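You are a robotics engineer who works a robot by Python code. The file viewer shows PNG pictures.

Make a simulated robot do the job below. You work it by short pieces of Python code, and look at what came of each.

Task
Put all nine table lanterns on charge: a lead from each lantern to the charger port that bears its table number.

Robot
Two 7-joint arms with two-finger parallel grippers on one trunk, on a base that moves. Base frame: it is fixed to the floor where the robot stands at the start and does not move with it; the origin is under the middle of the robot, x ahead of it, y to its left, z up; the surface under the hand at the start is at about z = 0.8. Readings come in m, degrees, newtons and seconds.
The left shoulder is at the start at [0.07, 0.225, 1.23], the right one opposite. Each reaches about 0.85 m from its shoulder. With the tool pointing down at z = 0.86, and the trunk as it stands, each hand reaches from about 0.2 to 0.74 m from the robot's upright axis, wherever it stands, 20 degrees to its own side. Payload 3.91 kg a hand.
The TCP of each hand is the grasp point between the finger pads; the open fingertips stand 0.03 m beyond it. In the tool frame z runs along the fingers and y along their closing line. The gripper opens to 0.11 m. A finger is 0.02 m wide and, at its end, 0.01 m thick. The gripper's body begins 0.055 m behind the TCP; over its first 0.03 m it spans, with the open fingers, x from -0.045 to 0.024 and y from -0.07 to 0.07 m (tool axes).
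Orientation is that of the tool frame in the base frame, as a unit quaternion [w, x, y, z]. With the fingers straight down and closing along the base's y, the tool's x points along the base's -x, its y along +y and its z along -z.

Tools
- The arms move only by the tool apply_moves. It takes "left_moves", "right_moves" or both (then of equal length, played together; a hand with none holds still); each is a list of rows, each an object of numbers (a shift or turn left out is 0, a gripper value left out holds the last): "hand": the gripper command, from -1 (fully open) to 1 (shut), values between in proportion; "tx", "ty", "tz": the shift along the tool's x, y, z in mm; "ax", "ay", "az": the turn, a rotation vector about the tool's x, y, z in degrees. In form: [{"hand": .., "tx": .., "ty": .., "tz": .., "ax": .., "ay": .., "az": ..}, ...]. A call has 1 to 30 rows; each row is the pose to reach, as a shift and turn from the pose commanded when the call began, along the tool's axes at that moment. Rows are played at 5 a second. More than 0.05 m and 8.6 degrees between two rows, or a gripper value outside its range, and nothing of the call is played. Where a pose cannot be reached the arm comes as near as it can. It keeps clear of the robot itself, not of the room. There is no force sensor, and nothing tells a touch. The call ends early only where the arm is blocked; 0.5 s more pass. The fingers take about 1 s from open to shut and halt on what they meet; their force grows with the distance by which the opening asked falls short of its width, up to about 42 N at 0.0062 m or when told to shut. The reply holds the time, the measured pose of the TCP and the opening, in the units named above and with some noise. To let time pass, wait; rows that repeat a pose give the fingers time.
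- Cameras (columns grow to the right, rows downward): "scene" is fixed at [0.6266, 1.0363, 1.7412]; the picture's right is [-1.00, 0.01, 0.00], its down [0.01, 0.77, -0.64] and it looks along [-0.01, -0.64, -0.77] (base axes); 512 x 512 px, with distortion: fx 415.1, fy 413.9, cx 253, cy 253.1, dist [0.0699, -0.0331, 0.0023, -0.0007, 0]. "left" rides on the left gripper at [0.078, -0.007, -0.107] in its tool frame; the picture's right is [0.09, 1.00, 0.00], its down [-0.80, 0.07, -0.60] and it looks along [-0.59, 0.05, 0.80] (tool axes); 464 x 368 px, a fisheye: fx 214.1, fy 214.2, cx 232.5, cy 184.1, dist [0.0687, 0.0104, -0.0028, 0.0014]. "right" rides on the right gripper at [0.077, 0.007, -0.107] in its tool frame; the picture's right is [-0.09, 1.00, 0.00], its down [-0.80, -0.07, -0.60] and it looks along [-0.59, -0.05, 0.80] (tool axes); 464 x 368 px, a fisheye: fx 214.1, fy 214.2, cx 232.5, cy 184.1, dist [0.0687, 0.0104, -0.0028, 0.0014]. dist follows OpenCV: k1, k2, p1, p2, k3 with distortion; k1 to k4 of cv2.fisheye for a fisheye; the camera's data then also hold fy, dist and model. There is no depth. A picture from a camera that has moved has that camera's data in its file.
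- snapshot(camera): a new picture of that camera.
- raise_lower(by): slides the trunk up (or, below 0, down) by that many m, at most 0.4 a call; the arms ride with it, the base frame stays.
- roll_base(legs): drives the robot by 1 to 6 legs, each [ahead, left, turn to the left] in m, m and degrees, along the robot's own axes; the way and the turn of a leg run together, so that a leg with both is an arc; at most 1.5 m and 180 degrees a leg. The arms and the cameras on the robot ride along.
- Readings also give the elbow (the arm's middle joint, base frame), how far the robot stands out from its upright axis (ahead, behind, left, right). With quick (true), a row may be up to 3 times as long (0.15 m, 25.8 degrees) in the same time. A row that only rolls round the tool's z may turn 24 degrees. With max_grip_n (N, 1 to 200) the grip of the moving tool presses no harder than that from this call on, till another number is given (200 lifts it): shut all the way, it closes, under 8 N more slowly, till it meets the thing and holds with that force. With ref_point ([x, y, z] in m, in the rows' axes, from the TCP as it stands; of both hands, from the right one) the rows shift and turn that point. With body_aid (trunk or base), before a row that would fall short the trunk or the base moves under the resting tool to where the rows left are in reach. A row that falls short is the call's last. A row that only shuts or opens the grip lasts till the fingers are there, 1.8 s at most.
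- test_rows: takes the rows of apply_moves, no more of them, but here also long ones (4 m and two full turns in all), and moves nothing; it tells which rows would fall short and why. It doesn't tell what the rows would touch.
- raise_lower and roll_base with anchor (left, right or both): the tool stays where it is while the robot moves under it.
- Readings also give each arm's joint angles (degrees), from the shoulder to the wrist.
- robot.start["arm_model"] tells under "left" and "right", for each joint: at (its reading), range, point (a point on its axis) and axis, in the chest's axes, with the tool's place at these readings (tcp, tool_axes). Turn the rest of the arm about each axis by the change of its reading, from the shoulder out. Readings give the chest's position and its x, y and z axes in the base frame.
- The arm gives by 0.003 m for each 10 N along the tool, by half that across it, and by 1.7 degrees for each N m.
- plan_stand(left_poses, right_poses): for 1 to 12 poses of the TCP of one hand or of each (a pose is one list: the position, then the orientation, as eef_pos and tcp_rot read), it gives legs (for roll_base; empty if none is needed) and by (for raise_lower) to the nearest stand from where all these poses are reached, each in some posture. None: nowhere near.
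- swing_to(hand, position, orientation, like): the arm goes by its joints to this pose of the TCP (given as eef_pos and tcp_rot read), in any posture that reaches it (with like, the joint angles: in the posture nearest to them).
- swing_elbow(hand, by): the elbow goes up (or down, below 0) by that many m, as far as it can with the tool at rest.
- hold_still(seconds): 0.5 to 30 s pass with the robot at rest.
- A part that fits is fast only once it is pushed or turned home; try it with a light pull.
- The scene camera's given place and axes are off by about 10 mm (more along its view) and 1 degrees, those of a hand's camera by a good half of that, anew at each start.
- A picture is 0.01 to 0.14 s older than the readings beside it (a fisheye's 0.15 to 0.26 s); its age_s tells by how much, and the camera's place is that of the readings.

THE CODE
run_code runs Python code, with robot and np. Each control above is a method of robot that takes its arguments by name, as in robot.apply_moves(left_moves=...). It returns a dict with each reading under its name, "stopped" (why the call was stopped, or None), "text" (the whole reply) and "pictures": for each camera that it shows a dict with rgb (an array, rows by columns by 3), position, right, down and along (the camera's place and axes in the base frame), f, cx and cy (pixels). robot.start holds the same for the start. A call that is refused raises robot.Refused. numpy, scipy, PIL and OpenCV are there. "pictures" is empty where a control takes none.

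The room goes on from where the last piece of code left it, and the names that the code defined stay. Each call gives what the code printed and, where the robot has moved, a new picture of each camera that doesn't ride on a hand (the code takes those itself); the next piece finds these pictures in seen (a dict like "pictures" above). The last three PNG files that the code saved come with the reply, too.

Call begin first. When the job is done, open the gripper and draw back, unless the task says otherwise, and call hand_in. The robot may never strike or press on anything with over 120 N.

Request:
begin()

```text
The code runs in /workdir/runs/start0.
t: 0.0
left_eef_pos: [0.4163, 0.4167, 1.1013]
left_tcp_rot: [-0.001, 0.0, 1.0, -0.001]
left_opening: 0.11
left_joint angles: [-13.1, 122.9, 16.0, 106.4, -80.4, 30.5, 117.6]
left_elbow: [0.1271, 0.4747, 1.39]
right_eef_pos: [0.4429, 0.0064, 1.1662]
right_tcp_rot: [0.0, -0.001, 1.0, 0.0]
right_opening: 0.1101
right_joint angles: [153.6, 2.1, -130.9, 98.4, -42.4, 57.7, -172.1]
right_elbow: [0.2126, -0.2211, 1.4939]
trunk travel left (down, up): [-0.725, 0.215]
robot x, y, heading: [0.0025, 0.0011, 0.1]
stands out: [0.489, 0.265, 0.555, 0.291]
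chest position: [0.0037, 0.0015, 1.2305]
chest axes: [[1.0, 0.0, -0.0034], [0.0, 1.0, -0.0019], [0.0034, 0.0019, 1.0]]
at 0 s; pictures: scene
```

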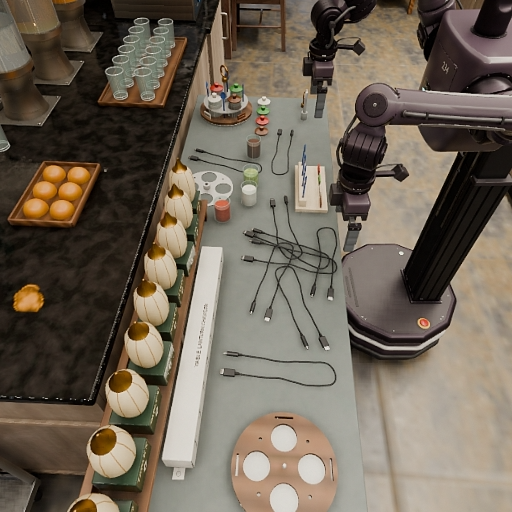

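```python
from PIL import Image
import cv2, json
print(robot.start.keys())
print(robot.start['arm_model'])
for c in ['left','right']:
    r=robot.snapshot(camera=c)
    p=r['pictures'][c]
    print({k:v for k,v in p.items() if k!='rgb'})
    Image.fromarray(p['rgb']).resize((928,736),Image.LANCZOS).save(c+'.png')
p=robot.start['pictures']['scene']
print({k:v for k,v in p.items() if k!='rgb'})
Image.fromarray(p['rgb']).resize((1536,1536),Image.LANCZOS).save('scene.png')
```

```text
dict_keys(['stopped', 'text', 't', 'left_eef_pos', 'left_tcp_rot', 'left_opening', 'left_joint angles', 'left_elbow', 'right_eef_pos', 'right_tcp_rot', 'right_opening', 'right_joint angles', 'right_elbow', 'trunk travel left (down, up)', 'robot x, y, heading', 'stands out', 'chest position', 'chest axes', 'pictures', 'arm_model'])
{'left': {'at': [-13.06, 122.87, 16.02, 106.42, -80.44, 30.52, 117.55], 'range': [[-66.0, 170.0], [-23.0, 147.0], [-147.0, 147.0], [2.0, 144.0], [-84.0, 84.0], [-115.0, 115.0], [-172.0, 172.0]], 'point': [[0.0658, 0.1527, 0.0007], [0.0658, 0.2227, 0.0008], [0.0767, 0.2982, 0.0486], [0.1219, 0.4713, 0.1603], [0.3903, 0.378, 0.131], [0.4083, 0.412, 0.0666], [0.4086, 0.4122, 0.0116]], 'axis': [[0.0, -1.0, -0.0019], [0.9749, 0.0004, -0.2226], [-0.1208, -0.8389, -0.5307], [0.0893, 0.5233, -0.8475], [-0.3954, -0.7623, -0.5124], [-0.8867, 0.4624, -0.0038], [-0.0058, -0.003, 1.0]], 'slides': [False, False, False, False, False, False, False], 'tcp': [0.4094, 0.4126, -0.1234], 'tool_axes': [[-1.0, -0.0001, -0.0058], [-0.0001, 1.0, 0.003], [0.0058, 0.003, -1.0]]}, 'right': {'at': [153.59, 2.12, -130.88, 98.36, -42.37, 57.74, -172.14], 'range': [[-66.0, 170.0], [-23.0, 147.0], [-147.0, 147.0], [2.0, 144.0], [-84.0, 84.0], [-115.0, 115.0], [-172.0, 172.0]], 'point': [[0.0659, -0.1573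, 0.0001], [0.0659, -0.2273, 0.0], [0.1056, -0.2308, 0.0807], [0.2103, -0.2238, 0.2637], [0.3715, -0.0076, 0.1695], [0.4345, 0.0012, 0.1298], [0.4349, 0.0012, 0.0748]], 'axis': [[0.0, -1.0, -0.0019], [0.8971, 0.0008, -0.4418], [0.4415, -0.0387, 0.8964], [-0.6677, 0.6533, 0.357], [0.5239, 0.0716, 0.8487], [-0.1368, 0.9906, 0.0008], [0.0057, 0.0016, -1.0]], 'slides': [False, False, False, False, False, False, False], 'tcp': [0.4356, 0.0015, -0.0602], 'tool_axes': [[-1.0, -0.0001, -0.0057], [-0.0001, 1.0, 0.0016], [0.0057, 0.0016, -1.0]]}}
{'position': array([0.3401, 0.41  , 1.2098]), 'right': array([-0.0875,  0.9962, -0.0014]), 'down': array([0.802 , 0.0713, 0.5931]), 'along': array([ 0.5908,  0.0507, -0.8052]), 'f': 214.1, 'cx': 232.5, 'cy': 184.1, 'fy': 214.2, 'dist': array([ 0.0687,  0.0104, -0.0028,  0.0014]), 'model': 'fisheye', 'age_s': 0.199}
{'position': array([0.3658, 0.0114, 1.2738]), 'right': array([ 0.0878,  0.9961, -0.0031]), 'down': array([ 0.803 , -0.0689,  0.5919]), 'along': array([ 0.5895, -0.0544, -0.806 ]), 'f': 214.1, 'cx': 232.5, 'cy': 184.1, 'fy': 214.2, 'dist': array([ 0.0687,  0.0104, -0.0028,  0.0014]), 'model': 'fisheye', 'age_s': 0.188}
{'position': array([0.6266, 1.0363, 1.7412]), 'right': array([-0.9999,  0.0147,  0.    ]), 'down': array([ 0.0113,  0.7681, -0.6402]), 'along': array([-0.0094, -0.6401, -0.7682]), 'f': 415.1, 'cx': 253.0, 'cy': 253.1, 'fy': 413.9, 'dist': array([ 0.0699, -0.0331,  0.0023, -0.0007,  0.    ]), 'model': 'radial', 'age_s': 0.07}
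at 0 s; pictures: left.png, right.png, scene.png
```

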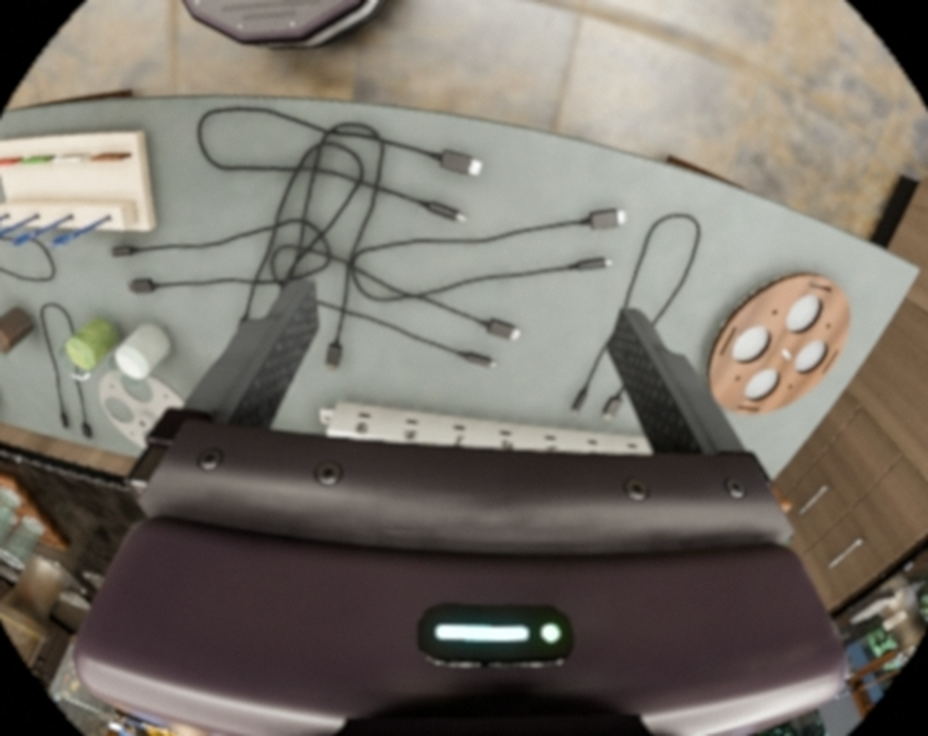

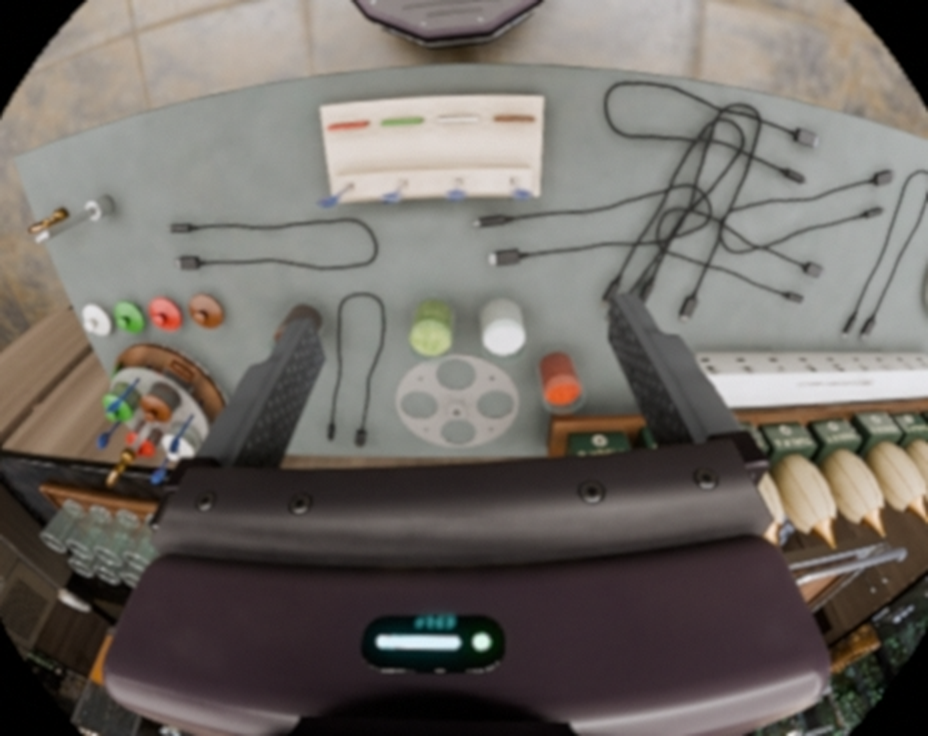

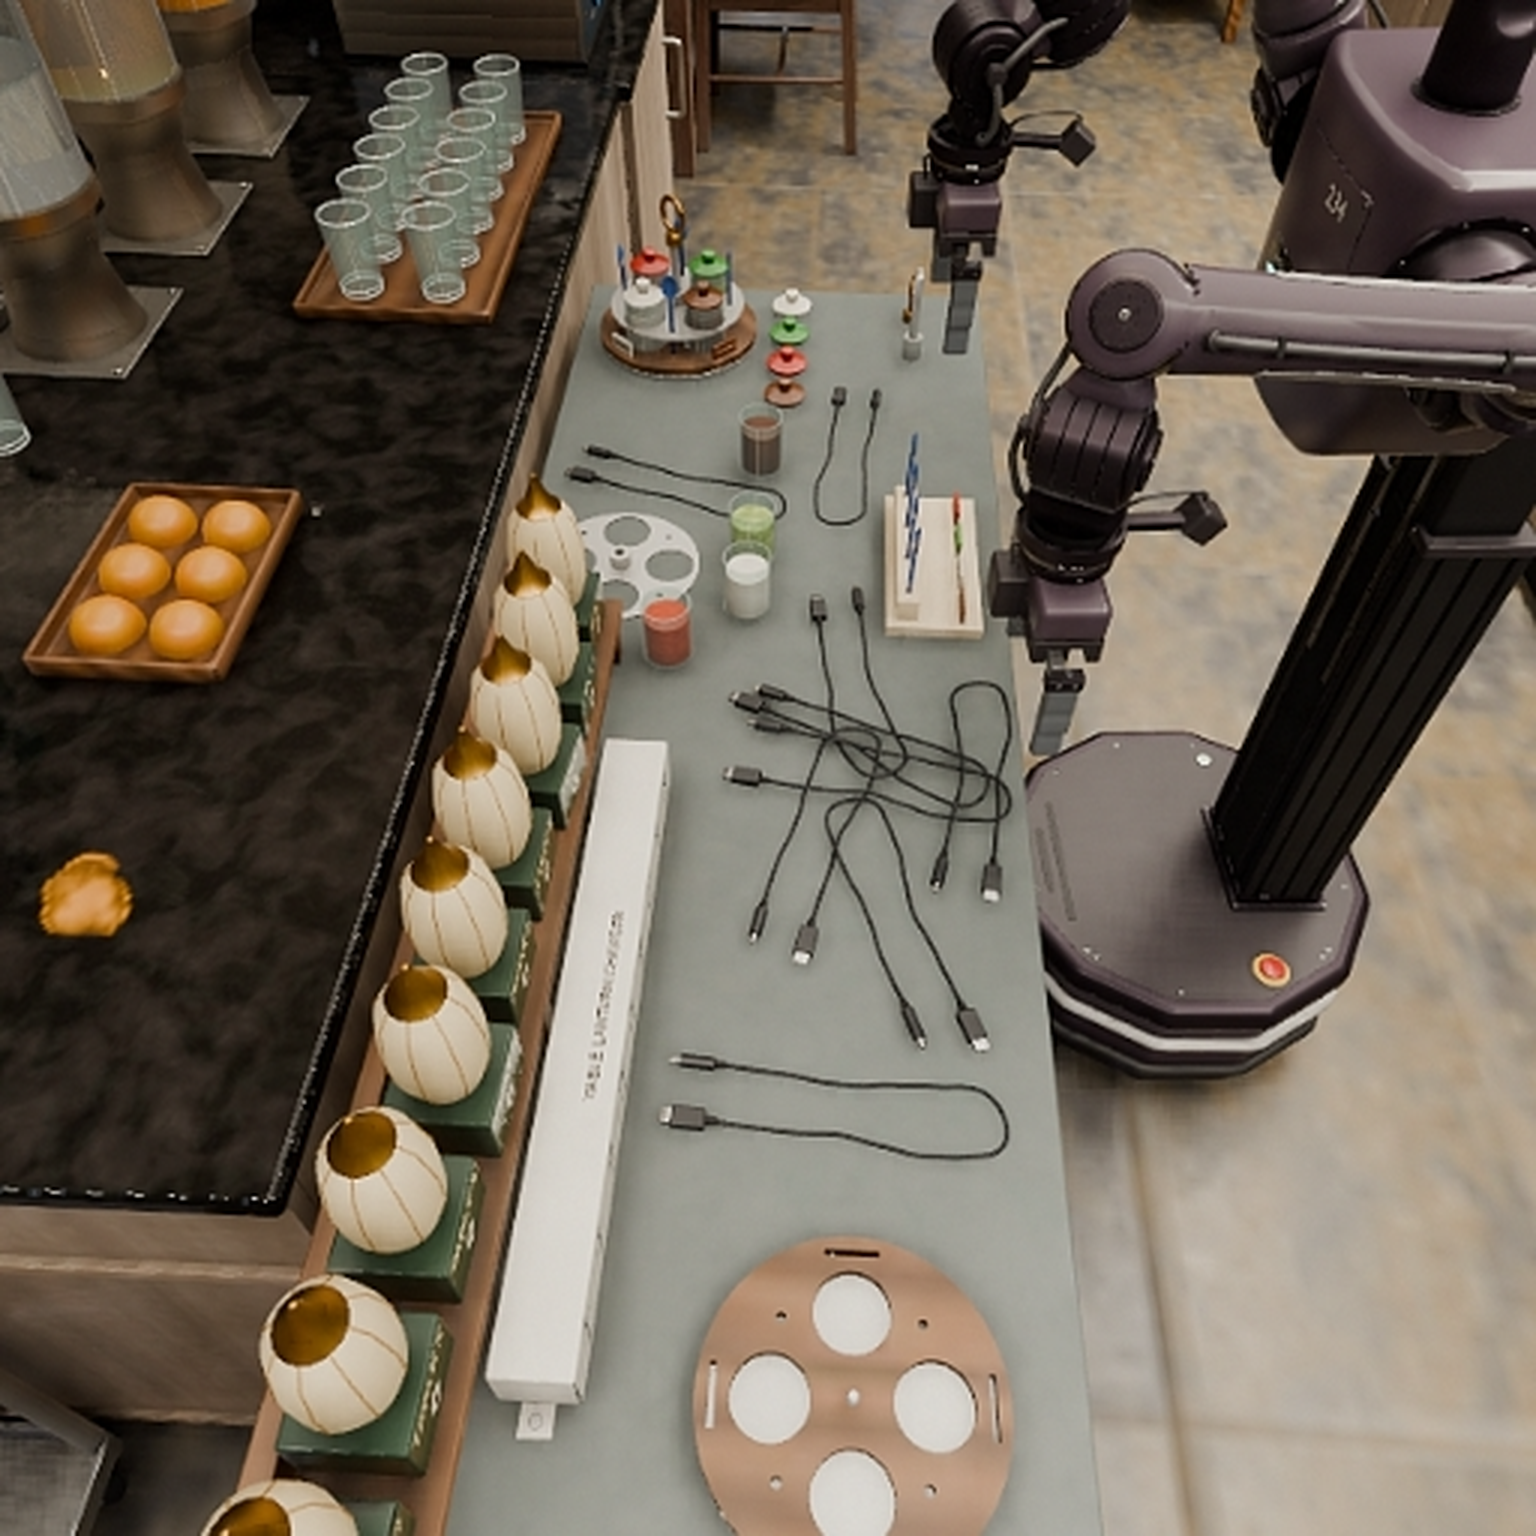

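```python
lib = r'''
import numpy as np, cv2, time
from PIL import Image, ImageDraw
from scipy.spatial.transform import Rotation as Rot, Slerp
def q2R(q): return Rot.from_quat([q[1],q[2],q[3],q[0]]).as_matrix()
def R2q(R):
    q=Rot.from_matrix(R).as_quat(); return [float(q[3]),float(q[0]),float(q[1]),float(q[2])]
def Rz(d): return Rot.from_euler('z',d,degrees=True).as_matrix()
def Ry(d): return Rot.from_euler('y',d,degrees=True).as_matrix()
def Rx(d): return Rot.from_euler('x',d,degrees=True).as_matrix()
RD=np.diag([-1.,1,-1])
def camR(p): return np.stack([p['right'],p['down'],p['along']],1)
def Kof(p): return np.array([[p['f'],0,p['cx']],[0,p.get('fy',p['f']),p['cy']],[0,0,1.]])
def rays(p,uv):
    uv=np.asarray(uv,float).reshape(-1,1,2)
    if p['model']=='fisheye':
        x=(uv[:,0,0]-p['cx'])/p['f']; y=(uv[:,0,1]-p['cy'])/p['fy']
        td=np.hypot(x,y)+1e-12; th=td.copy(); k=p['dist']
        for _ in range(12):
            t2=th*th
            f=th*(1+k[0]*t2+k[1]*t2**2+k[2]*t2**3+k[3]*t2**4)-td
            th=th-f/(1+3*k[0]*t2+5*k[1]*t2**2+7*k[2]*t2**3+9*k[3]*t2**4)
        d=np.stack([np.sin(th)*x/td,np.sin(th)*y/td,np.cos(th)],1)
    else:
        n=cv2.undistortPoints(uv,Kof(p),np.array(p['dist']))[:,0]
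        d=np.c_[n,np.ones(len(n))]; d/=np.linalg.norm(d,axis=1)[:,None]
    return d@camR(p).T
def proj(p,P):
    P=np.asarray(P,float); sh=P.shape[:-1]
    c=(P.reshape(-1,3)-p['position'])@camR(p)
    k=p['dist']
    if p['model']=='fisheye':
        r=np.hypot(c[:,0],c[:,1])+1e-12; th=np.arctan2(r,c[:,2]); t2=th*th
        td=th*(1+k[0]*t2+k[1]*t2**2+k[2]*t2**3+k[3]*t2**4)
        x=td*c[:,0]/r; y=td*c[:,1]/r
    else:
        a=c[:,0]/c[:,2]; b=c[:,1]/c[:,2]; r2=a*a+b*b
        s=1+k[0]*r2+k[1]*r2**2+k[4]*r2**3
        x=a*s+2*k[2]*a*b+k[3]*(r2+2*a*a); y=b*s+k[2]*(r2+2*b*b)+2*k[3]*a*b
    return np.stack([x*p['f']+p['cx'],y*p['fy']+p['cy']],1).reshape(sh+(2,))
def onplane(p,uv,val,ax=2):
    d=rays(p,uv); t=(val-p['position'][ax])/d[:,ax]
    return p['position']+d*t[:,None]
def tri(obs):
    A=np.zeros((3,3)); b=np.zeros(3)
    for p,uv in obs:
        d=rays(p,uv)[0]; M=np.eye(3)-np.outer(d,d); A+=M; b+=M@p['position']
    X=np.linalg.solve(A,b)
    return X,[np.round(proj(p,X)-np.array(uv),2) for p,uv in obs]
def ortho(p,o,eu,ev,w,h,res):
    # picture of a plane: centre o, unit axes eu (right), ev (down), size w x h m, res m/px
    nu=int(round(w/res)); nv=int(round(h/res))
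    U,V=np.meshgrid((np.arange(nu)-nu/2)*res,(np.arange(nv)-nv/2)*res)
    P=np.array(o,float)+U[...,None]*np.array(eu,float)+V[...,None]*np.array(ev,float)
    uv=proj(p,P).astype(np.float32)
    return cv2.remap(p['rgb'],uv[...,0],uv[...,1],cv2.INTER_CUBIC)
def save(a,name): Image.fromarray(np.ascontiguousarray(a)).save(name)
def up(a,s): return cv2.resize(np.ascontiguousarray(a),None,fx=s,fy=s,interpolation=cv2.INTER_CUBIC)
'''
open('lib.py','w').write(lib); exec(lib)
np.set_printoptions(precision=4,suppress=True,linewidth=150)
sc=robot.start['pictures']['scene']
for n,uv,z in [('ch far front bottom',(672,780),.8),('ch near front bottom',(582,1403),.8),('ch near back bottom',(495,1398),.8),('table edge',(1098,1500),.8),('table edge',(982,296),.8),('table back',(595,288),.8),('A plug',(682,1117),.8),('C plug',(695,1061),.8),('disc',(853,1397),.81)]:
    print(n,onplane(sc,np.array(uv)/3-1/3,z))
im=ortho(sc,[0.55,0.3,0.8],[0,-1,0],[-1,0,0],1.6,0.7,0.001)
save(im,'o.png')
```

```text
ch far front bottom [[0.7008 0.2757 0.8   ]]
ch near front bottom [[0.744  0.8187 0.8   ]]
ch near back bottom [[0.8033 0.8143 0.8   ]]
table edge [[0.4054 0.8789 0.8   ]]
table edge [[ 0.2889 -0.5998  0.8   ]]
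table back [[ 0.8367 -0.6294  0.8   ]]
A plug [[0.682  0.6184 0.8   ]]
C plug [[0.6727 0.571  0.8   ]]
disc [[0.5606 0.8206 0.81  ]]
at 0 s; pictures: o.png
```

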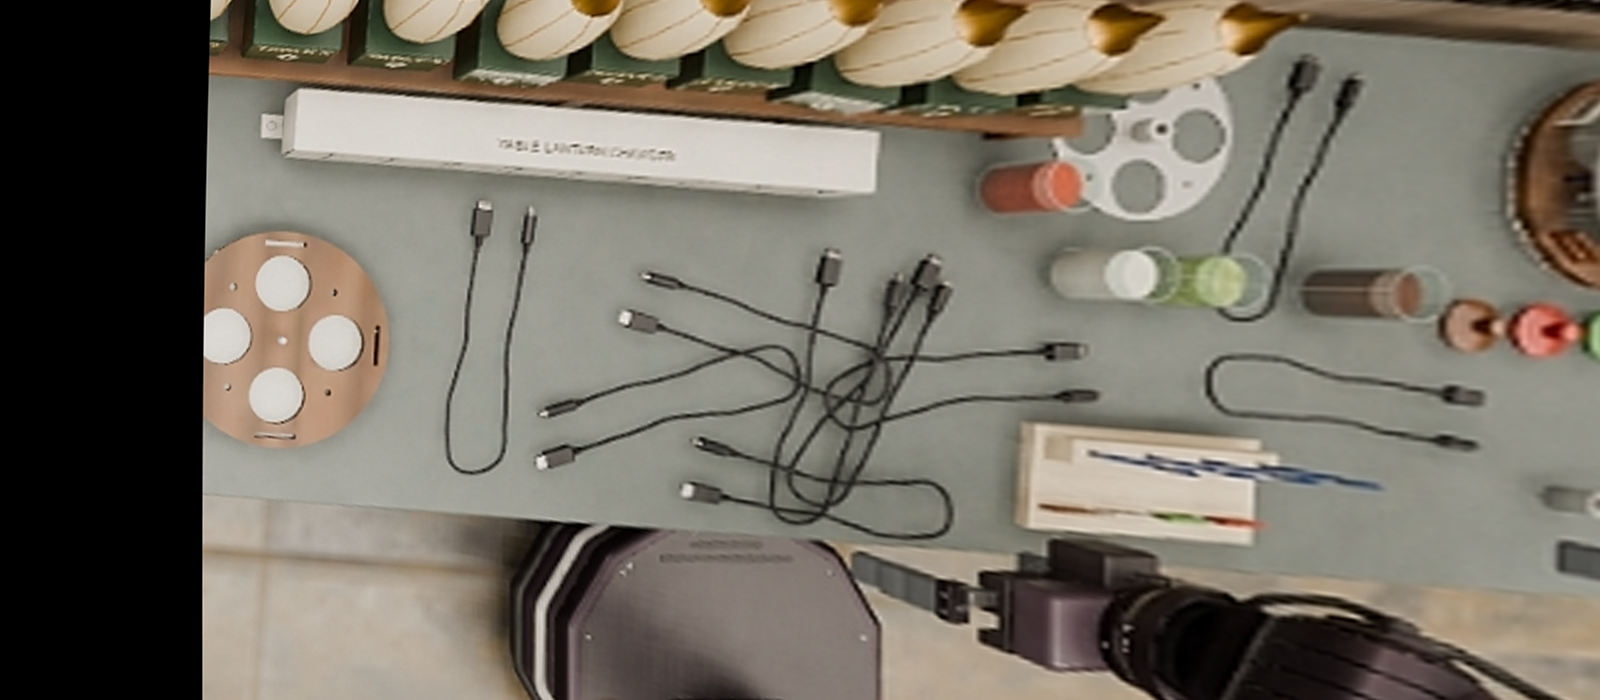

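```python
lib2 = r'''
S={'r':robot.start}
def upd(r):
    S['r']=r
    if r.get('stopped'): print('STOPPED:',r['stopped'])
    return r
def pose(h):
    r=S['r']; return np.array(r[h+'_eef_pos'],float), q2R(r[h+'_tcp_rot'])
CMD={}
def sync(h=None):
    for k in ([h] if h else ['left','right']): CMD[k]=pose(k)
def mkrows(h,wps,step=0.04,astep=7.5):
    p0,R0=CMD[h]; pp,Rp=p0,R0; rows=[]
    for w in wps:
        p,R=np.array(w[0],float),w[1]; g=w[2] if len(w)>2 else None
        rv=Rot.from_matrix(Rp.T@R).as_rotvec()
        n=max(1,int(np.ceil(np.linalg.norm(p-pp)/step-1e-6)),int(np.ceil(np.degrees(np.linalg.norm(rv))/astep-1e-6)))
        for i in range(1,n+1):
            rows.append((pp+(p-pp)*i/n,Rp@Rot.from_rotvec(rv*i/n).as_matrix(),g))
        pp,Rp=p,R
    return rows
def rel(h,rows):
    p0,R0=CMD[h]; out=[]
    for p,R,g in rows:
        t=R0.T@(p-p0)*1000; a=np.degrees(Rot.from_matrix(R0.T@R).as_rotvec())
        d=dict(tx=float(t[0]),ty=float(t[1]),tz=float(t[2]),ax=float(a[0]),ay=float(a[1]),az=float(a[2]))
        if g is not None: d['hand']=float(g)
        out.append(d)
    return out
def path(h,wps,step=0.04,astep=7.5,**kw):
    rows=mkrows(h,wps,step,astep)
    for i in range(0,len(rows),30):
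        ch=rows[i:i+30]
        r=upd(robot.apply_moves(**{h+'_moves':rel(h,ch)},**kw))
        CMD[h]=(ch[-1][0],ch[-1][1])
        p,R=pose(h)
        if r.get('stopped') or np.linalg.norm(p-ch[-1][0])>0.012:
            print('short',p,ch[-1][0]); print(r['text'][:600]); sync(h); raise RuntimeError('short')
    return r
def go(h,p,R=None,g=None,**kw):
    return path(h,[(p,CMD[h][1] if R is None else R,g)],**kw)
def test(h,wps):
    r=robot.test_rows(**{h+'_moves':rel(h,[(np.array(w[0],float),w[1],None) for w in wps])}); return r['text']
def gr(op): return float(np.clip(1-2*op/0.11,-1,1))
def grip(h,g,**kw):
    r=upd(robot.apply_moves(**{h+'_moves':[{'hand':float(g)}]},**kw)); return r[h+'_opening']
def snap(c):
    r=robot.snapshot(camera=c); p=dict(r['pictures'][c])
    if c!='scene':
        if c+'_eef_pos' in r: S['r']=r
        p['tcp'],p['R']=pose(c); p['h']=c
    return p
def show(p,name,s=2): save(up(p['rgb'][::-1,::-1] if p['model']=='fisheye' else p['rgb'],s),name)
def ori(yaw,tilt,roll=0): return Rz(yaw)@Ry(-tilt)@RD@Rz(roll)
def st(h):
    p,R=pose(h); r=S['r']
    print(h,p,'err mm',np.round((p-CMD[h][0])*1000,1),'deg',np.round(np.degrees(Rot.from_matrix(R@CMD[h][1].T).as_rotvec()),2),'op',r[h+'_opening'],'q',r[h+'_joint angles'],'t',r['t'])
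'''
open('lib2.py','w').write(lib2); exec(lib2)
sync()
r=robot.snapshot(camera='left'); print(r.keys()); print(r['text'])
print(test('left',[([0.58,0.45,1.0],ori(-4.5,50))]))
```

```text
dict_keys(['stopped', 'text', 'taken', 'pictures'])
taken
every row is in reach
at 0 s; pictures: scene
```

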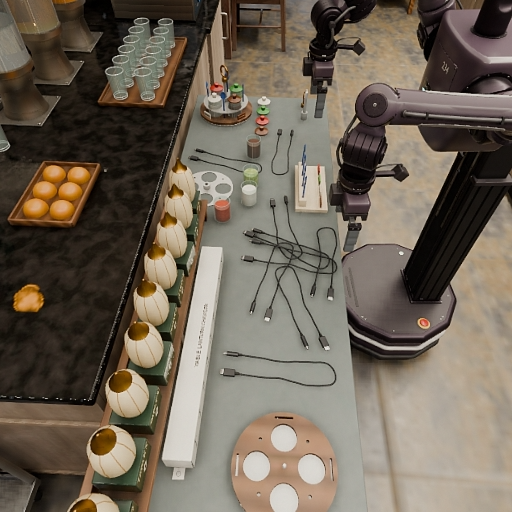

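```python
r=go('left',[0.62,0.45,1.0],ori(-4.5,55)); st('left'); print(r['text']); print(r['pictures'].keys())
a1=snap('left'); show(a1,'a.png',3)
```

```text
left [0.6211 0.4464 1.0018] err mm [ 1.1 -3.6  1.8] deg [ 0.12 -0.08 -0.21] op 0.11 q [-41.7, 109.1, 14.7, 97.1, -7.1, -5.8, 106.9] t 2.9
t: 2.9
left_eef_pos: [0.6211, 0.4464, 1.0018]
left_tcp_rot: [0.462, 0.037, 0.886, -0.018]
left_opening: 0.11
left_joint angles: [-41.7, 109.1, 14.7, 97.1, -7.1, -5.8, 106.9]
left_elbow: [0.153, 0.507, 1.2936]
right_eef_pos: [0.443, 0.0066, 1.1666]
right_tcp_rot: [0.0, -0.001, 1.0, -0.001]
right_opening: 0.1101
right_joint angles: [153.7, 2.1, -130.9, 98.2, -42.4, 58.0, -172.2]
right_elbow: [0.2126, -0.2211, 1.4939]
left joints allow a turn about the tool's z of: [310.0, -70.0]
trunk travel left (down, up): [-0.725, 0.215]
robot x, y, heading: [0.0025, 0.0011, 0.1]
stands out: [0.655, 0.265, 0.578, 0.291]
chest position: [0.004, 0.0018, 1.23]
chest axes: [[1.0, 0.0, -0.0035], [0.0, 1.0, -0.0021], [0.0035, 0.0021, 1.0]]
dict_keys([])
at 3 s; pictures: scene, a.png
```

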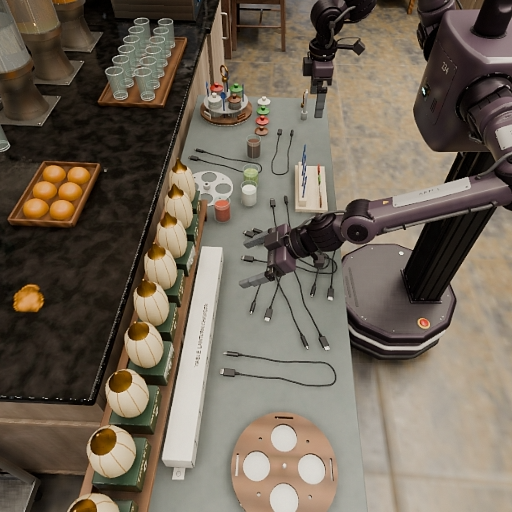

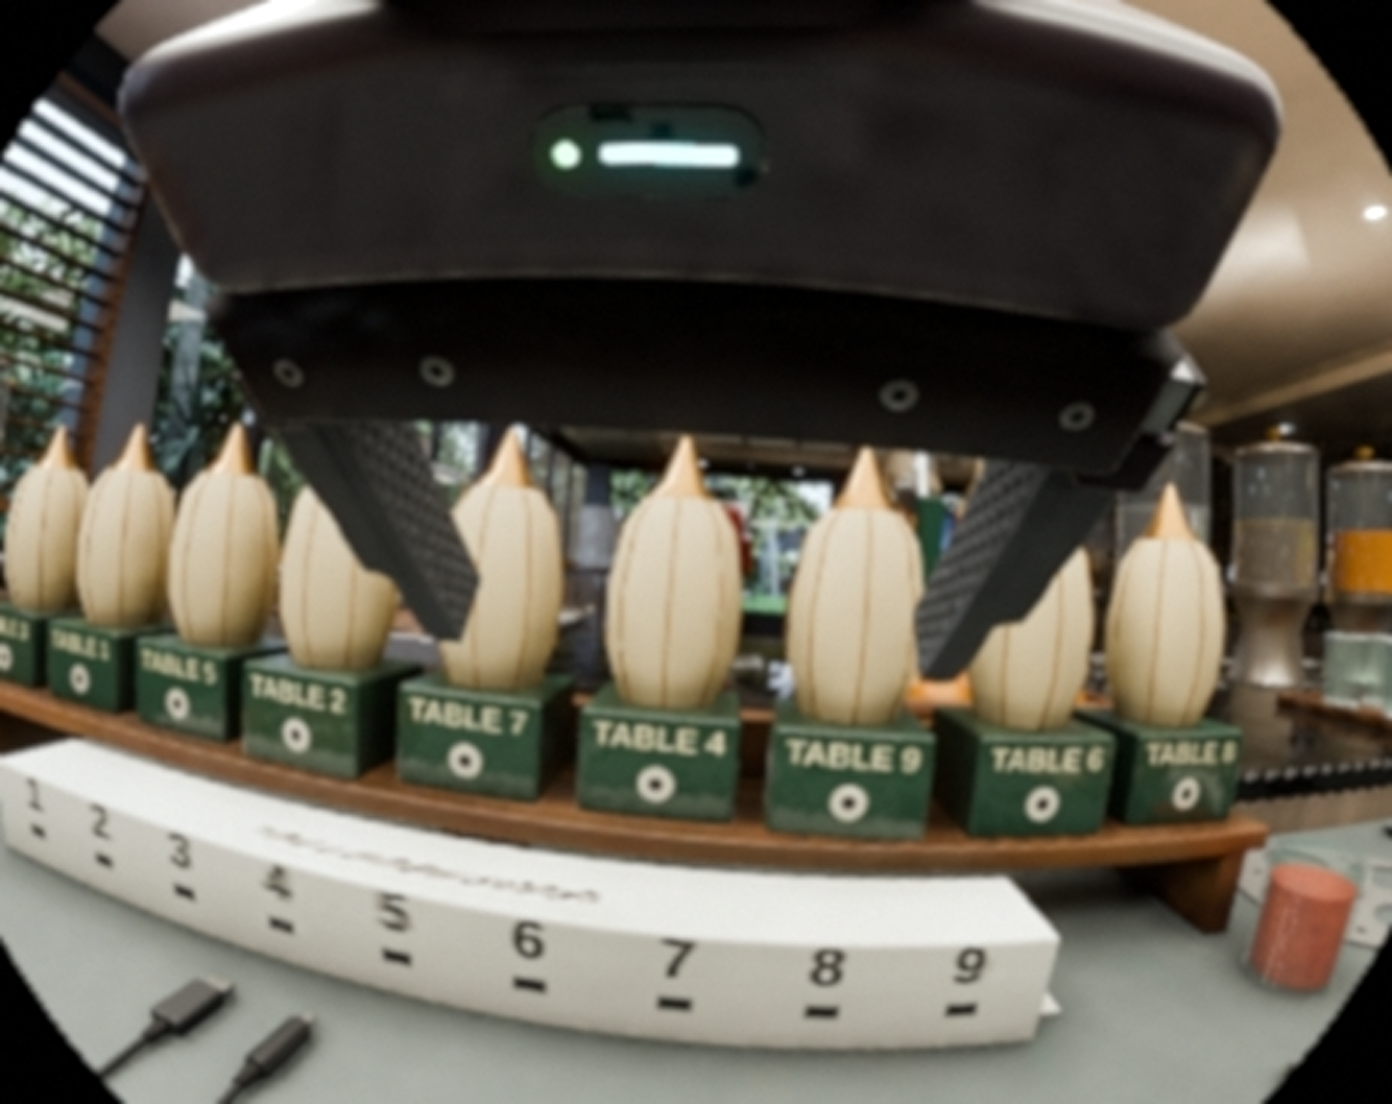

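```python
go('left',[0.64,0.62,0.98],ori(-4.5,45)); st('left'); time.sleep(0.3)
a2=snap('left'); show(a2,'a.png',3)
go('left',[0.62,0.33,0.98],ori(-4.5,45)); st('left'); time.sleep(0.3)
a3=snap('left'); show(a3,'b.png',3)
for a in (a1,a2,a3):
    print(a['R'].T@(a['position']-a['tcp']), (a['R'].T@camR(a)).T.ravel())
```

```text
left [0.6407 0.6194 0.9822] err mm [ 0.7 -0.6  2.2] deg [-0.01 -0.07  0.03] op 0.11 q [-64.0, 118.5, 21.1, 56.3, -3.0, 27.4, 112.1] t 4.5
left [0.6225 0.3275 0.9837] err mm [ 2.5 -2.5  3.7] deg [-0.06 -0.07  0.14] op 0.11 q [-50.1, 126.9, 24.3, 103.3, -18.8, -13.3, 127.7] t 7.2
[ 0.079  -0.0063 -0.1076] [ 0.0873  0.9961 -0.0009 -0.8022  0.0697 -0.5931 -0.5908  0.0525  0.8052]
[ 0.076  -0.0062 -0.1067] [ 0.0873  0.9962 -0.0008 -0.8009  0.0697 -0.5947 -0.5925  0.0525  0.804 ]
[ 0.0786 -0.0063 -0.1081] [ 0.0874  0.9962 -0.0009 -0.8009  0.0697 -0.5947 -0.5923  0.0526  0.8039]
at 7 s; pictures: scene, a.png, b.png
```

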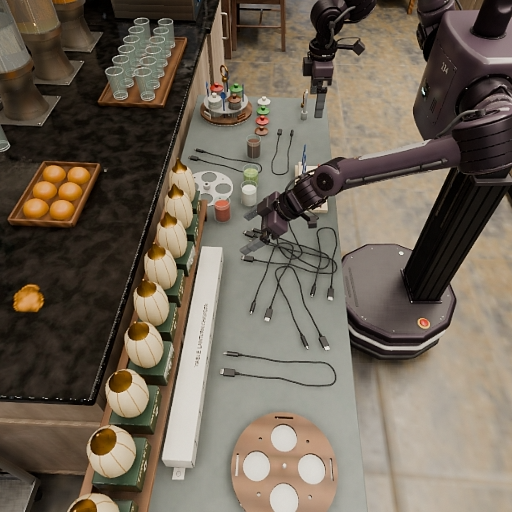

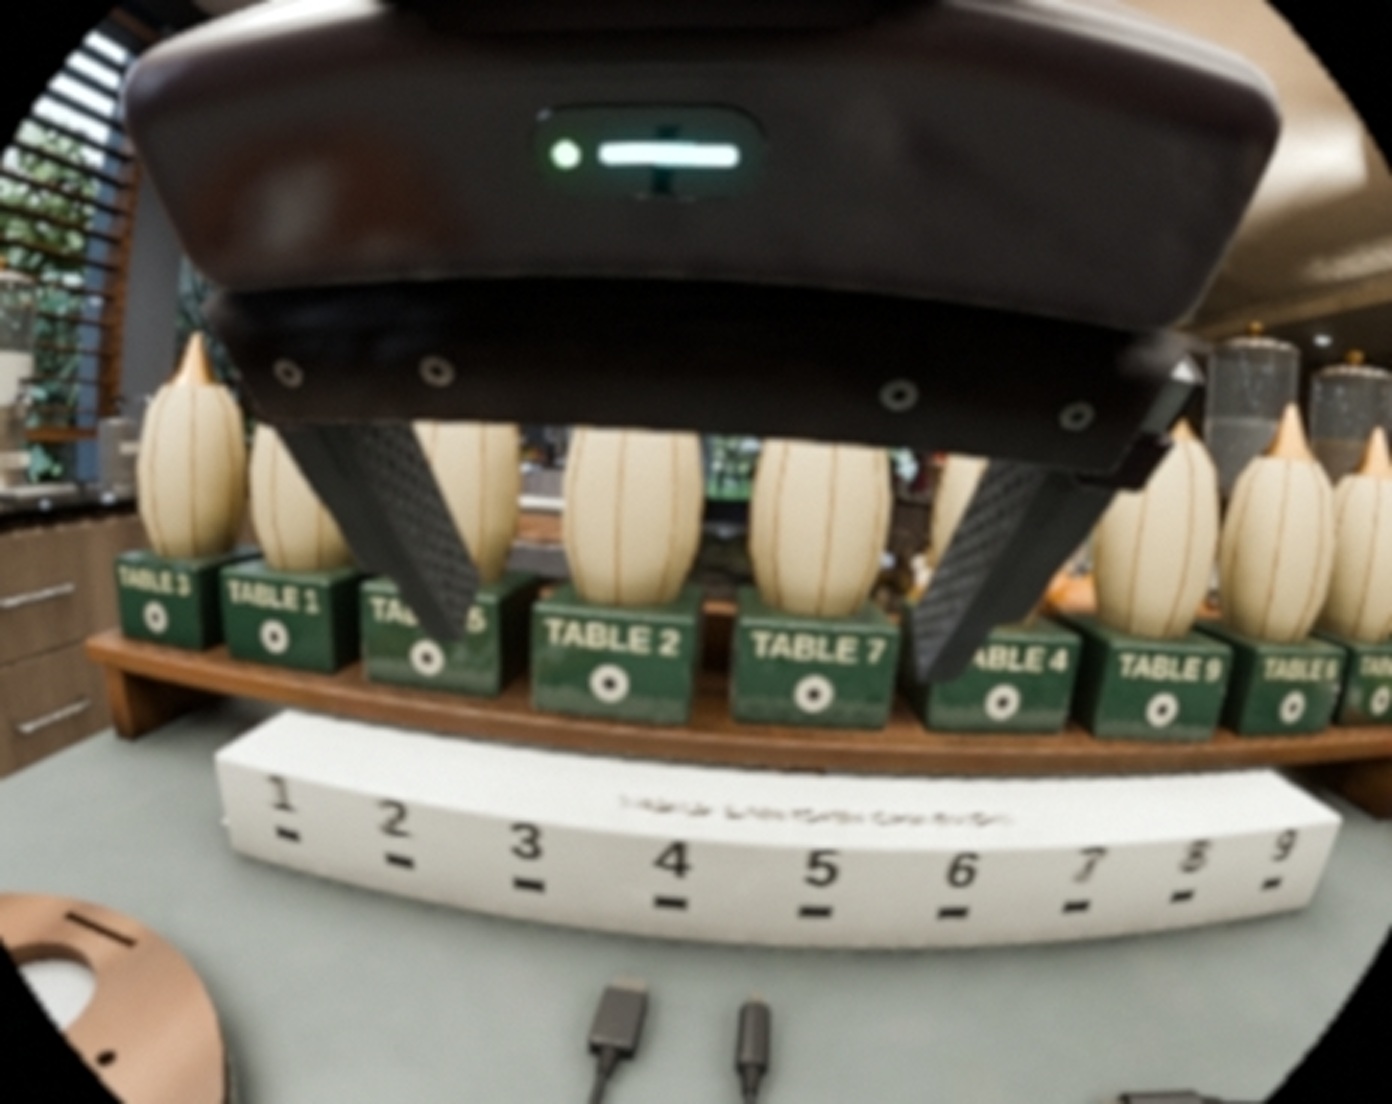

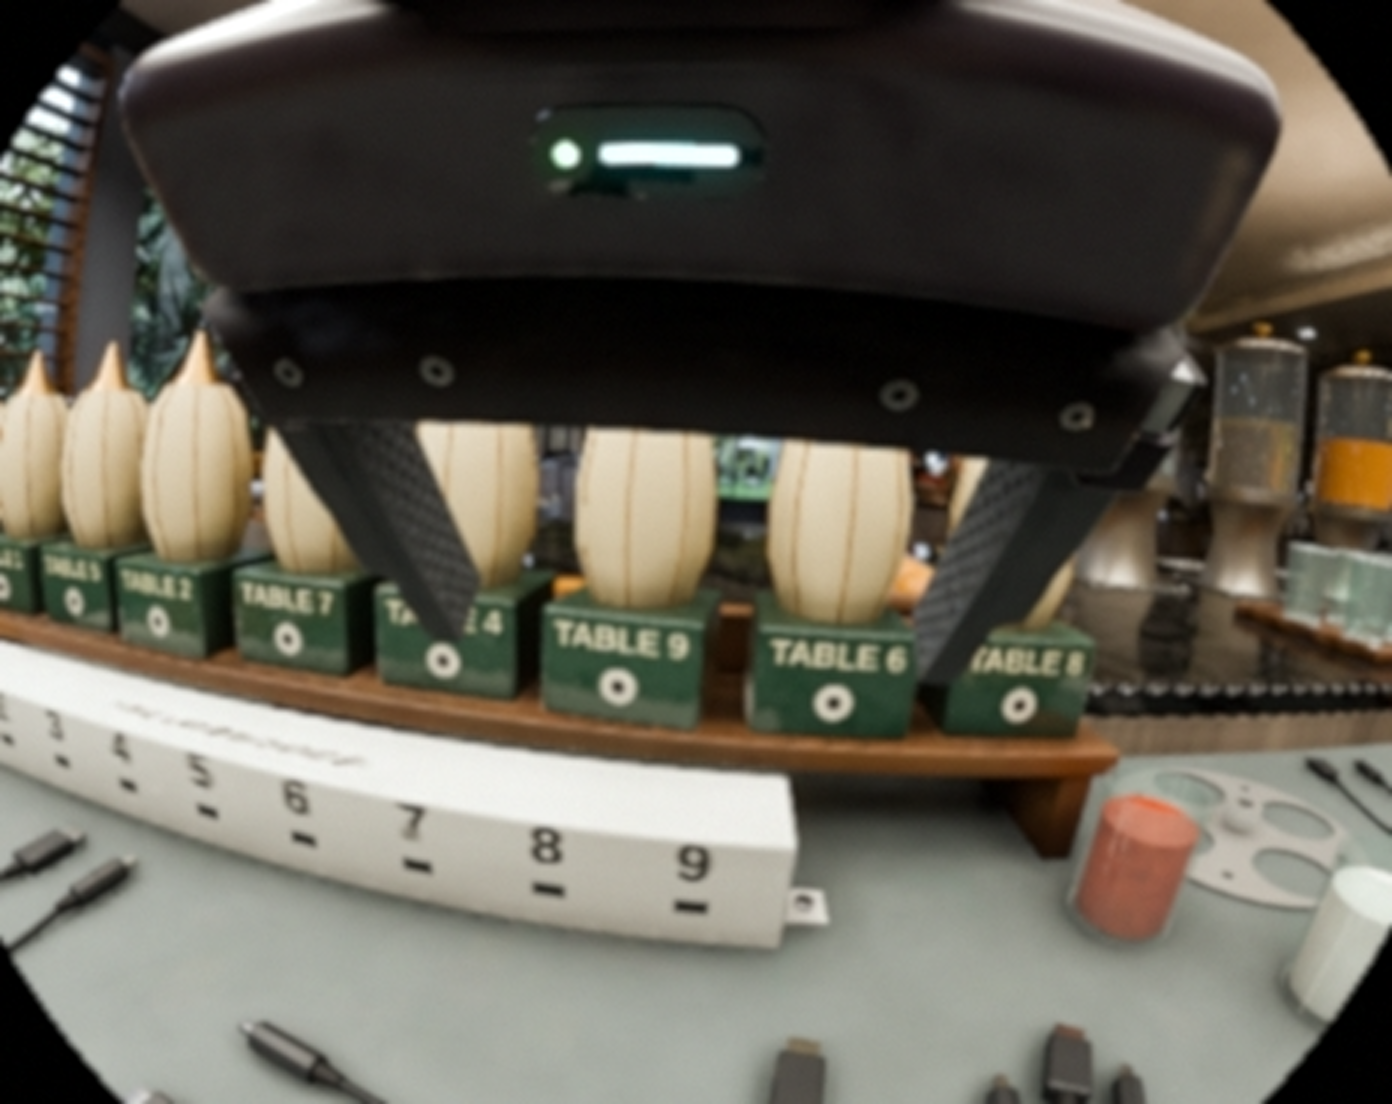

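```python
for i in range(5):
    r=upd(robot.hold_still(seconds=0.5)); p=snap('left'); print(r['left_eef_pos'],r['left_tcp_rot'],p['position'],p['along'],p['age_s'])
def un(uv,s=3): # from flipped, enlarged picture to raw px
    uv=np.array(uv,float); return np.array([463,367])-((uv+0.5)/s-0.5)
ports={1:[(a1,(38,832)),(a2,(288,834))],2:[(a1,(104,860)),(a2,(399,860))],3:[(a1,(184,891)),(a2,(529,884)),(a3,(63,762))],4:[(a1,(282,925)),(a2,(671,902)),(a3,(128,786))],5:[(a1,(397,957)),(a2,(815,911)),(a3,(208,811))],6:[(a1,(530,985)),(a2,(953,912)),(a3,(304,838))],7:[(a1,(675,1003)),(a2,(1076,906)),(a3,(418,865))],8:[(a1,(821,1012)),(a2,(1183,896)),(a3,(548,889))],9:[(a1,(961,1009)),(a2,(1271,883)),(a3,(691,907))]}
jacks={3:[(a1,(4,658)),(a2,(155,617))],1:[(a1,(80,680)),(a2,(274,636))],5:[(a1,(177,704)),(a2,(427,658)),(a3,(74,602))],2:[(a1,(295,735)),(a2,(609,683)),(a3,(159,622))],7:[(a1,(464,761)),(a2,(814,693)),(a3,(288,639))],4:[(a1,(655,784)),(a2,(1002,702)),(a3,(443,661))],9:[(a1,(848,803)),(a2,(1162,710)),(a3,(619,687))],6:[(a1,(1042,804)),(a2,(1292,708)),(a3,(833,703))],8:[(a1,(1185,794)),(a3,(1018,705))]}
PT={};JK={}
for D,O in ((ports,PT),(jacks,JK)):
    for k,v in D.items():
        X,e=tri([(p,un(uv)) for p,uv in v]); O[k]=X; print(k,X,e)
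```

```text
[0.6225, 0.3277, 0.9835] [0.383, 0.036, 0.923, -0.015] [0.4903 0.3315 1.0042] [ 0.9886 -0.0227 -0.1489] 0.213
[0.6224, 0.3277, 0.9834] [0.383, 0.036, 0.923, -0.015] [0.4902 0.3316 1.0041] [ 0.9886 -0.0228 -0.149 ] 0.225
[0.6224, 0.3277, 0.9834] [0.383, 0.036, 0.923, -0.015] [0.4902 0.3316 1.0041] [ 0.9886 -0.0228 -0.149 ] 0.204
[0.6224, 0.3277, 0.9834] [0.383, 0.036, 0.923, -0.015] [0.4902 0.3316 1.0041] [ 0.9886 -0.0228 -0.1489] 0.215
[0.6224, 0.3277, 0.9834] [0.383, 0.036, 0.923, -0.015] [0.4902 0.3316 1.0041] [ 0.9886 -0.0228 -0.1489] 0.194
1 [0.746  0.7995 0.8214] [array([-0.28,  0.39]), array([ 0.22, -0.56])]
2 [0.7413 0.7392 0.822 ] [array([-0.26,  0.38]), array([ 0.19, -0.52])]
3 [0.7369 0.6785 0.8223] [array([-0.72,  0.55]), array([ 0.22, -0.14]), array([ 0.45, -0.43])]
4 [0.7315 0.6178 0.8225] [array([-0.48,  0.91]), array([ 0.13, -0.34]), array([ 0.27, -0.56])]
5 [0.7272 0.558  0.8224] [array([-0.64,  1.26]), array([ 0.18, -0.35]), array([ 0.4 , -0.83])]
6 [0.7224 0.498  0.8224] [array([-0.67,  1.55]), array([ 0.21, -0.4 ]), array([ 0.45, -1.03])]
7 [0.718  0.4381 0.8222] [array([-0.61,  1.41]), array([ 0.23, -0.35]), array([ 0.42, -0.94])]
8 [0.7128 0.3785 0.8222] [array([-0.84,  1.57]), array([ 0.36, -0.44]), array([ 0.56, -1.01])]
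9 [0.7094 0.318  0.8212] [array([-0.59,  1.51]), array([ 0.27, -0.61]), array([ 0.39, -0.75])]
3 [0.8423 0.9582 0.889 ] [array([-0.1 ,  0.33]), array([ 0.05, -0.45])]
1 [0.8342 0.8558 0.8889] [array([-0.19,  0.53]), array([ 0.12, -0.68])]
5 [0.8236 0.7525 0.8904] [array([-0.38,  0.71]), array([ 0.05, -0.15]), array([ 0.25, -0.56])]
2 [0.809  0.6531 0.8901] [array([-0.76,  0.91]), array([ 0.24, -0.33]), array([ 0.46, -0.61])]
7 [0.8076 0.5517 0.8902] [array([-0.76,  1.29]), array([ 0.27, -0.55]), array([ 0.43, -0.74])]
4 [0.8004 0.4517 0.8897] [array([-0.57,  1.24]), array([ 0.23, -0.37]), array([ 0.33, -0.82])]
9 [0.7853 0.3566 0.889 ] [array([-0.7 ,  1.39]), array([ 0.33, -0.4 ]), array([ 0.42, -0.93])]
6 [0.7786 0.2518 0.8884] [array([-0.26,  1.35]), array([ 0.18, -0.31]), array([ 0.15, -1.02])]
8 [0.7827 0.1475 0.8859] [array([0.17, 1.19]), array([-0.08, -1.33])]
at 10 s; pictures: scene
```

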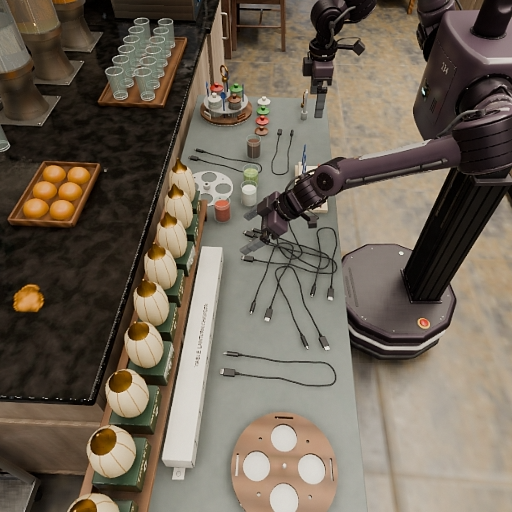

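```python
CAL=[a1,a2,a3]
def view(h,p,R):
    go(h,p,R); upd(robot.hold_still(seconds=0.5)); a=snap(h); a['cmd']=CMD[h]; a['q']=S['r'][h+'_joint angles']; return a
for p,R in [([0.68,0.38,0.93],ori(-4.5,30)),([0.64,0.36,0.95],ori(25,35)),([0.66,0.45,0.95],ori(30,45)),([0.67,0.48,0.92],ori(-4.5,40)),([0.66,0.5,0.95],ori(-35,45)),([0.62,0.5,0.97],ori(-4.5,55,25)),([0.62,0.5,0.97],ori(-4.5,45,-25)),([0.66,0.56,0.93],ori(-4.5,35)),([0.56,0.55,0.98],ori(10,35)),([0.52,0.45,1.0],ori(-20,40))]:
    t=test('left',[(p,R)])
    if 'every row' not in t: print(p,t); continue
    CAL.append(view('left',p,R)); st('left')
save(np.vstack([np.hstack([a['rgb'][::-1,::-1] for a in CAL[i:i+3]]) for i in (3,6,9)]),'a.png')
show(CAL[6],'b.png',3)
```

```text
left [0.6805 0.3808 0.9322] err mm [0.5 0.8 2.2] deg [ 0.26 -0.17 -0.05] op 0.11 q [-65.6, 141.0, 27.0, 73.4, -22.2, 12.0, 130.4] t 11.9
left [0.6391 0.3585 0.9533] err mm [-0.9 -1.5  3.3] deg [-0.01 -0.43 -0.08] op 0.11 q [-61.8, 139.2, 35.2, 89.2, -42.8, -12.2, 160.9] t 13.7
left [0.6597 0.4504 0.9523] err mm [-0.3  0.4  2.3] deg [-0.27 -0.13  0.11] op 0.11 q [-63.6, 133.8, 30.8, 83.3, -33.8, -19.4, 155.8] t 15.3
left [0.6702 0.4807 0.921 ] err mm [0.2 0.7 1. ] deg [ 0.05 -0.03  0.01] op 0.11 q [-66.3, 132.2, 16.4, 70.0, -2.1, 11.1, 126.5] t 17.4
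[0.66, 0.5, 0.95] left hand would fall short: row 1 (row 1: joint 1 at its end (1 is at the shoulder); short by 0.018 m and 17.0 degrees; another posture of the arm reaches the last pose; with body_aid the robot looks for a place from which the rows are in reach)
left [0.6187 0.4988 0.9715] err mm [-1.3 -1.2  1.5] deg [ 0.13 -0.11 -0.1 ] op 0.11 q [-45.6, 122.7, -3.8, 87.9, 14.8, -0.7, 94.8] t 19.2
left [0.6195 0.5    0.9712] err mm [-0.5  0.   1.2] deg [0.16 0.02 0.02] op 0.11 q [-45.9, 117.8, 10.0, 85.4, -7.8, 6.5, 138.8] t 21.6
[0.66, 0.56, 0.93] left hand would fall short: row 1 (row 1: joint 1 at its end (1 is at the shoulder); short by 0.011 m and 3.0 degrees; another posture of the arm reaches the last pose; with body_aid the robot looks for a place from which the rows are in reach)
left [0.5594 0.5493 0.9824] err mm [-0.6 -0.7  2.4] deg [ 0.04 -0.19  0.24] op 0.11 q [-30.0, 121.8, -6.0, 90.7, -18.6, 6.9, 127.3] t 23.6
left [0.5188 0.4474 1.0018] err mm [-1.2 -2.6  1.8] deg [ 0.05 -0.15 -0.07] op 0.11 q [-12.2, 122.3, -22.3, 106.6, -5.3, 14.5, 104.8] t 25.6
Traceback (most recent call last):
  File "code7", line 9, in <module>
    save(np.vstack([np.hstack([a['rgb'][::-1,::-1] for a in CAL[i:i+3]]) for i in (3,6,9)]),'a.png')
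         ~~~~~~~~~^^^^^^^^^^^^^^^^^^^^^^^^^^^^^^^^^^^^^^^^^^^^^^^^^^^^^^^^^^^^^^^^^^^^^^^^^
ValueError: all the input array dimensions except for the concatenation axis must match exactly, but along dimension 1, the array at index 0 has size 1392 and the array at index 2 has size 928
at 26 s; pictures: scene
```

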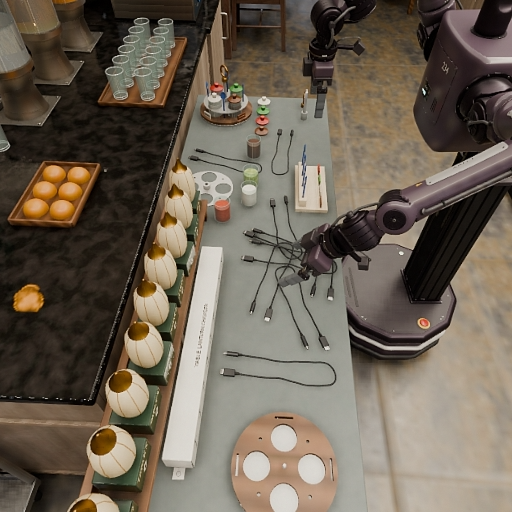

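```python
lib3=r'''
def gray(a): return a.astype(np.float32)@np.array([.3,.59,.11],np.float32)
def montage(ims,n):
    ims=list(ims)
    while len(ims)%n: ims.append(np.zeros_like(ims[0]))
    return np.vstack([np.hstack(ims[i:i+n]) for i in range(0,len(ims),n)])
EU=np.array([np.cos(np.radians(-4.5)),np.sin(np.radians(-4.5)),0]); EV=np.array([-EU[1],EU[0],0]); EZ=np.array([0,0,1.])
def face(p,X,w=0.04,h=0.03,res=0.0002): return ortho(p,X,-EV,-EZ,w,h,res)
def tmpl(kind,res=0.0002):
    if kind=='port':
        U,V=np.meshgrid(np.arange(-55,56)*res,np.arange(-30,31)*res)
        t=1-((abs(U)<0.0064)&(abs(V)<0.0026)).astype(np.float32)
    else:
        U,V=np.meshgrid(np.arange(-58,59)*res,np.arange(-58,59)*res); r=np.hypot(U,V)
        t=((r<0.009)&(r>0.003)).astype(np.float32)
    return cv2.GaussianBlur(t,(0,0),5)
def subpk(m):
    y,x=np.unravel_index(np.argmax(m),m.shape); dx=dy=0
    if 0<x<m.shape[1]-1: dx=(m[y,x-1]-m[y,x+1])/(2*(m[y,x-1]-2*m[y,x]+m[y,x+1])+1e-12)
    if 0<y<m.shape[0]-1: dy=(m[y-1,x]-m[y+1,x])/(2*(m[y-1,x]-2*m[y,x]+m[y+1,x])+1e-12)
    return x+dx,y+dy,m[y,x]
def detect(p,X,kind,srch=0.008):
    res=0.0002; t=tmpl(kind)
    nw=t.shape[1]-1+2*int(srch/res); nh=t.shape[0]-1+2*int(srch/res)
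    im=face(p,X,nw*res,nh*res)
    m=cv2.matchTemplate(gray(im),t,cv2.TM_CCOEFF_NORMED)
    x,y,s=subpk(m)
    du=(x+(t.shape[1]-1)/2-nw/2)*res; dv=(y+(t.shape[0]-1)/2-nh/2)*res
    Y=X-EV*du-EZ*dv
    return proj(p,Y),s,Y
'''
open('lib3.py','w').write(lib3); exec(lib3)
OBS=[]; ims=[]
for i,a in enumerate(CAL):
    im=up(a['rgb'],1).copy()
    for kind,D in (('port',PT),('jack',JK)):
        for k,X in D.items():
            uv=proj(a,X)
            if not(15<uv[0]<450 and 15<uv[1]<260) or np.hypot(*(uv-[232,184]))>205: continue
            d=X-a['position']
            if d@EU/np.linalg.norm(d)<0.6: continue
            uv,s,Y=detect(a,X,kind)
            if s>0.85: OBS.append((i,kind,k,uv,s)); cv2.circle(im,tuple(int(round(x)) for x in uv),1,(255,0,0),-1)
    ims.append(im[::-1,::-1])
print(len(OBS)); save(montage(ims,4),'a.png')
save(montage([face(CAL[6],PT[k],0.05,0.05,0.0001) for k in (5,6,7)]+[face(CAL[6],JK[k],0.05,0.05,0.0001) for k in (7,4,9)],3),'b.png')
```

```text
122
at 26 s; pictures: a.png, b.png
```

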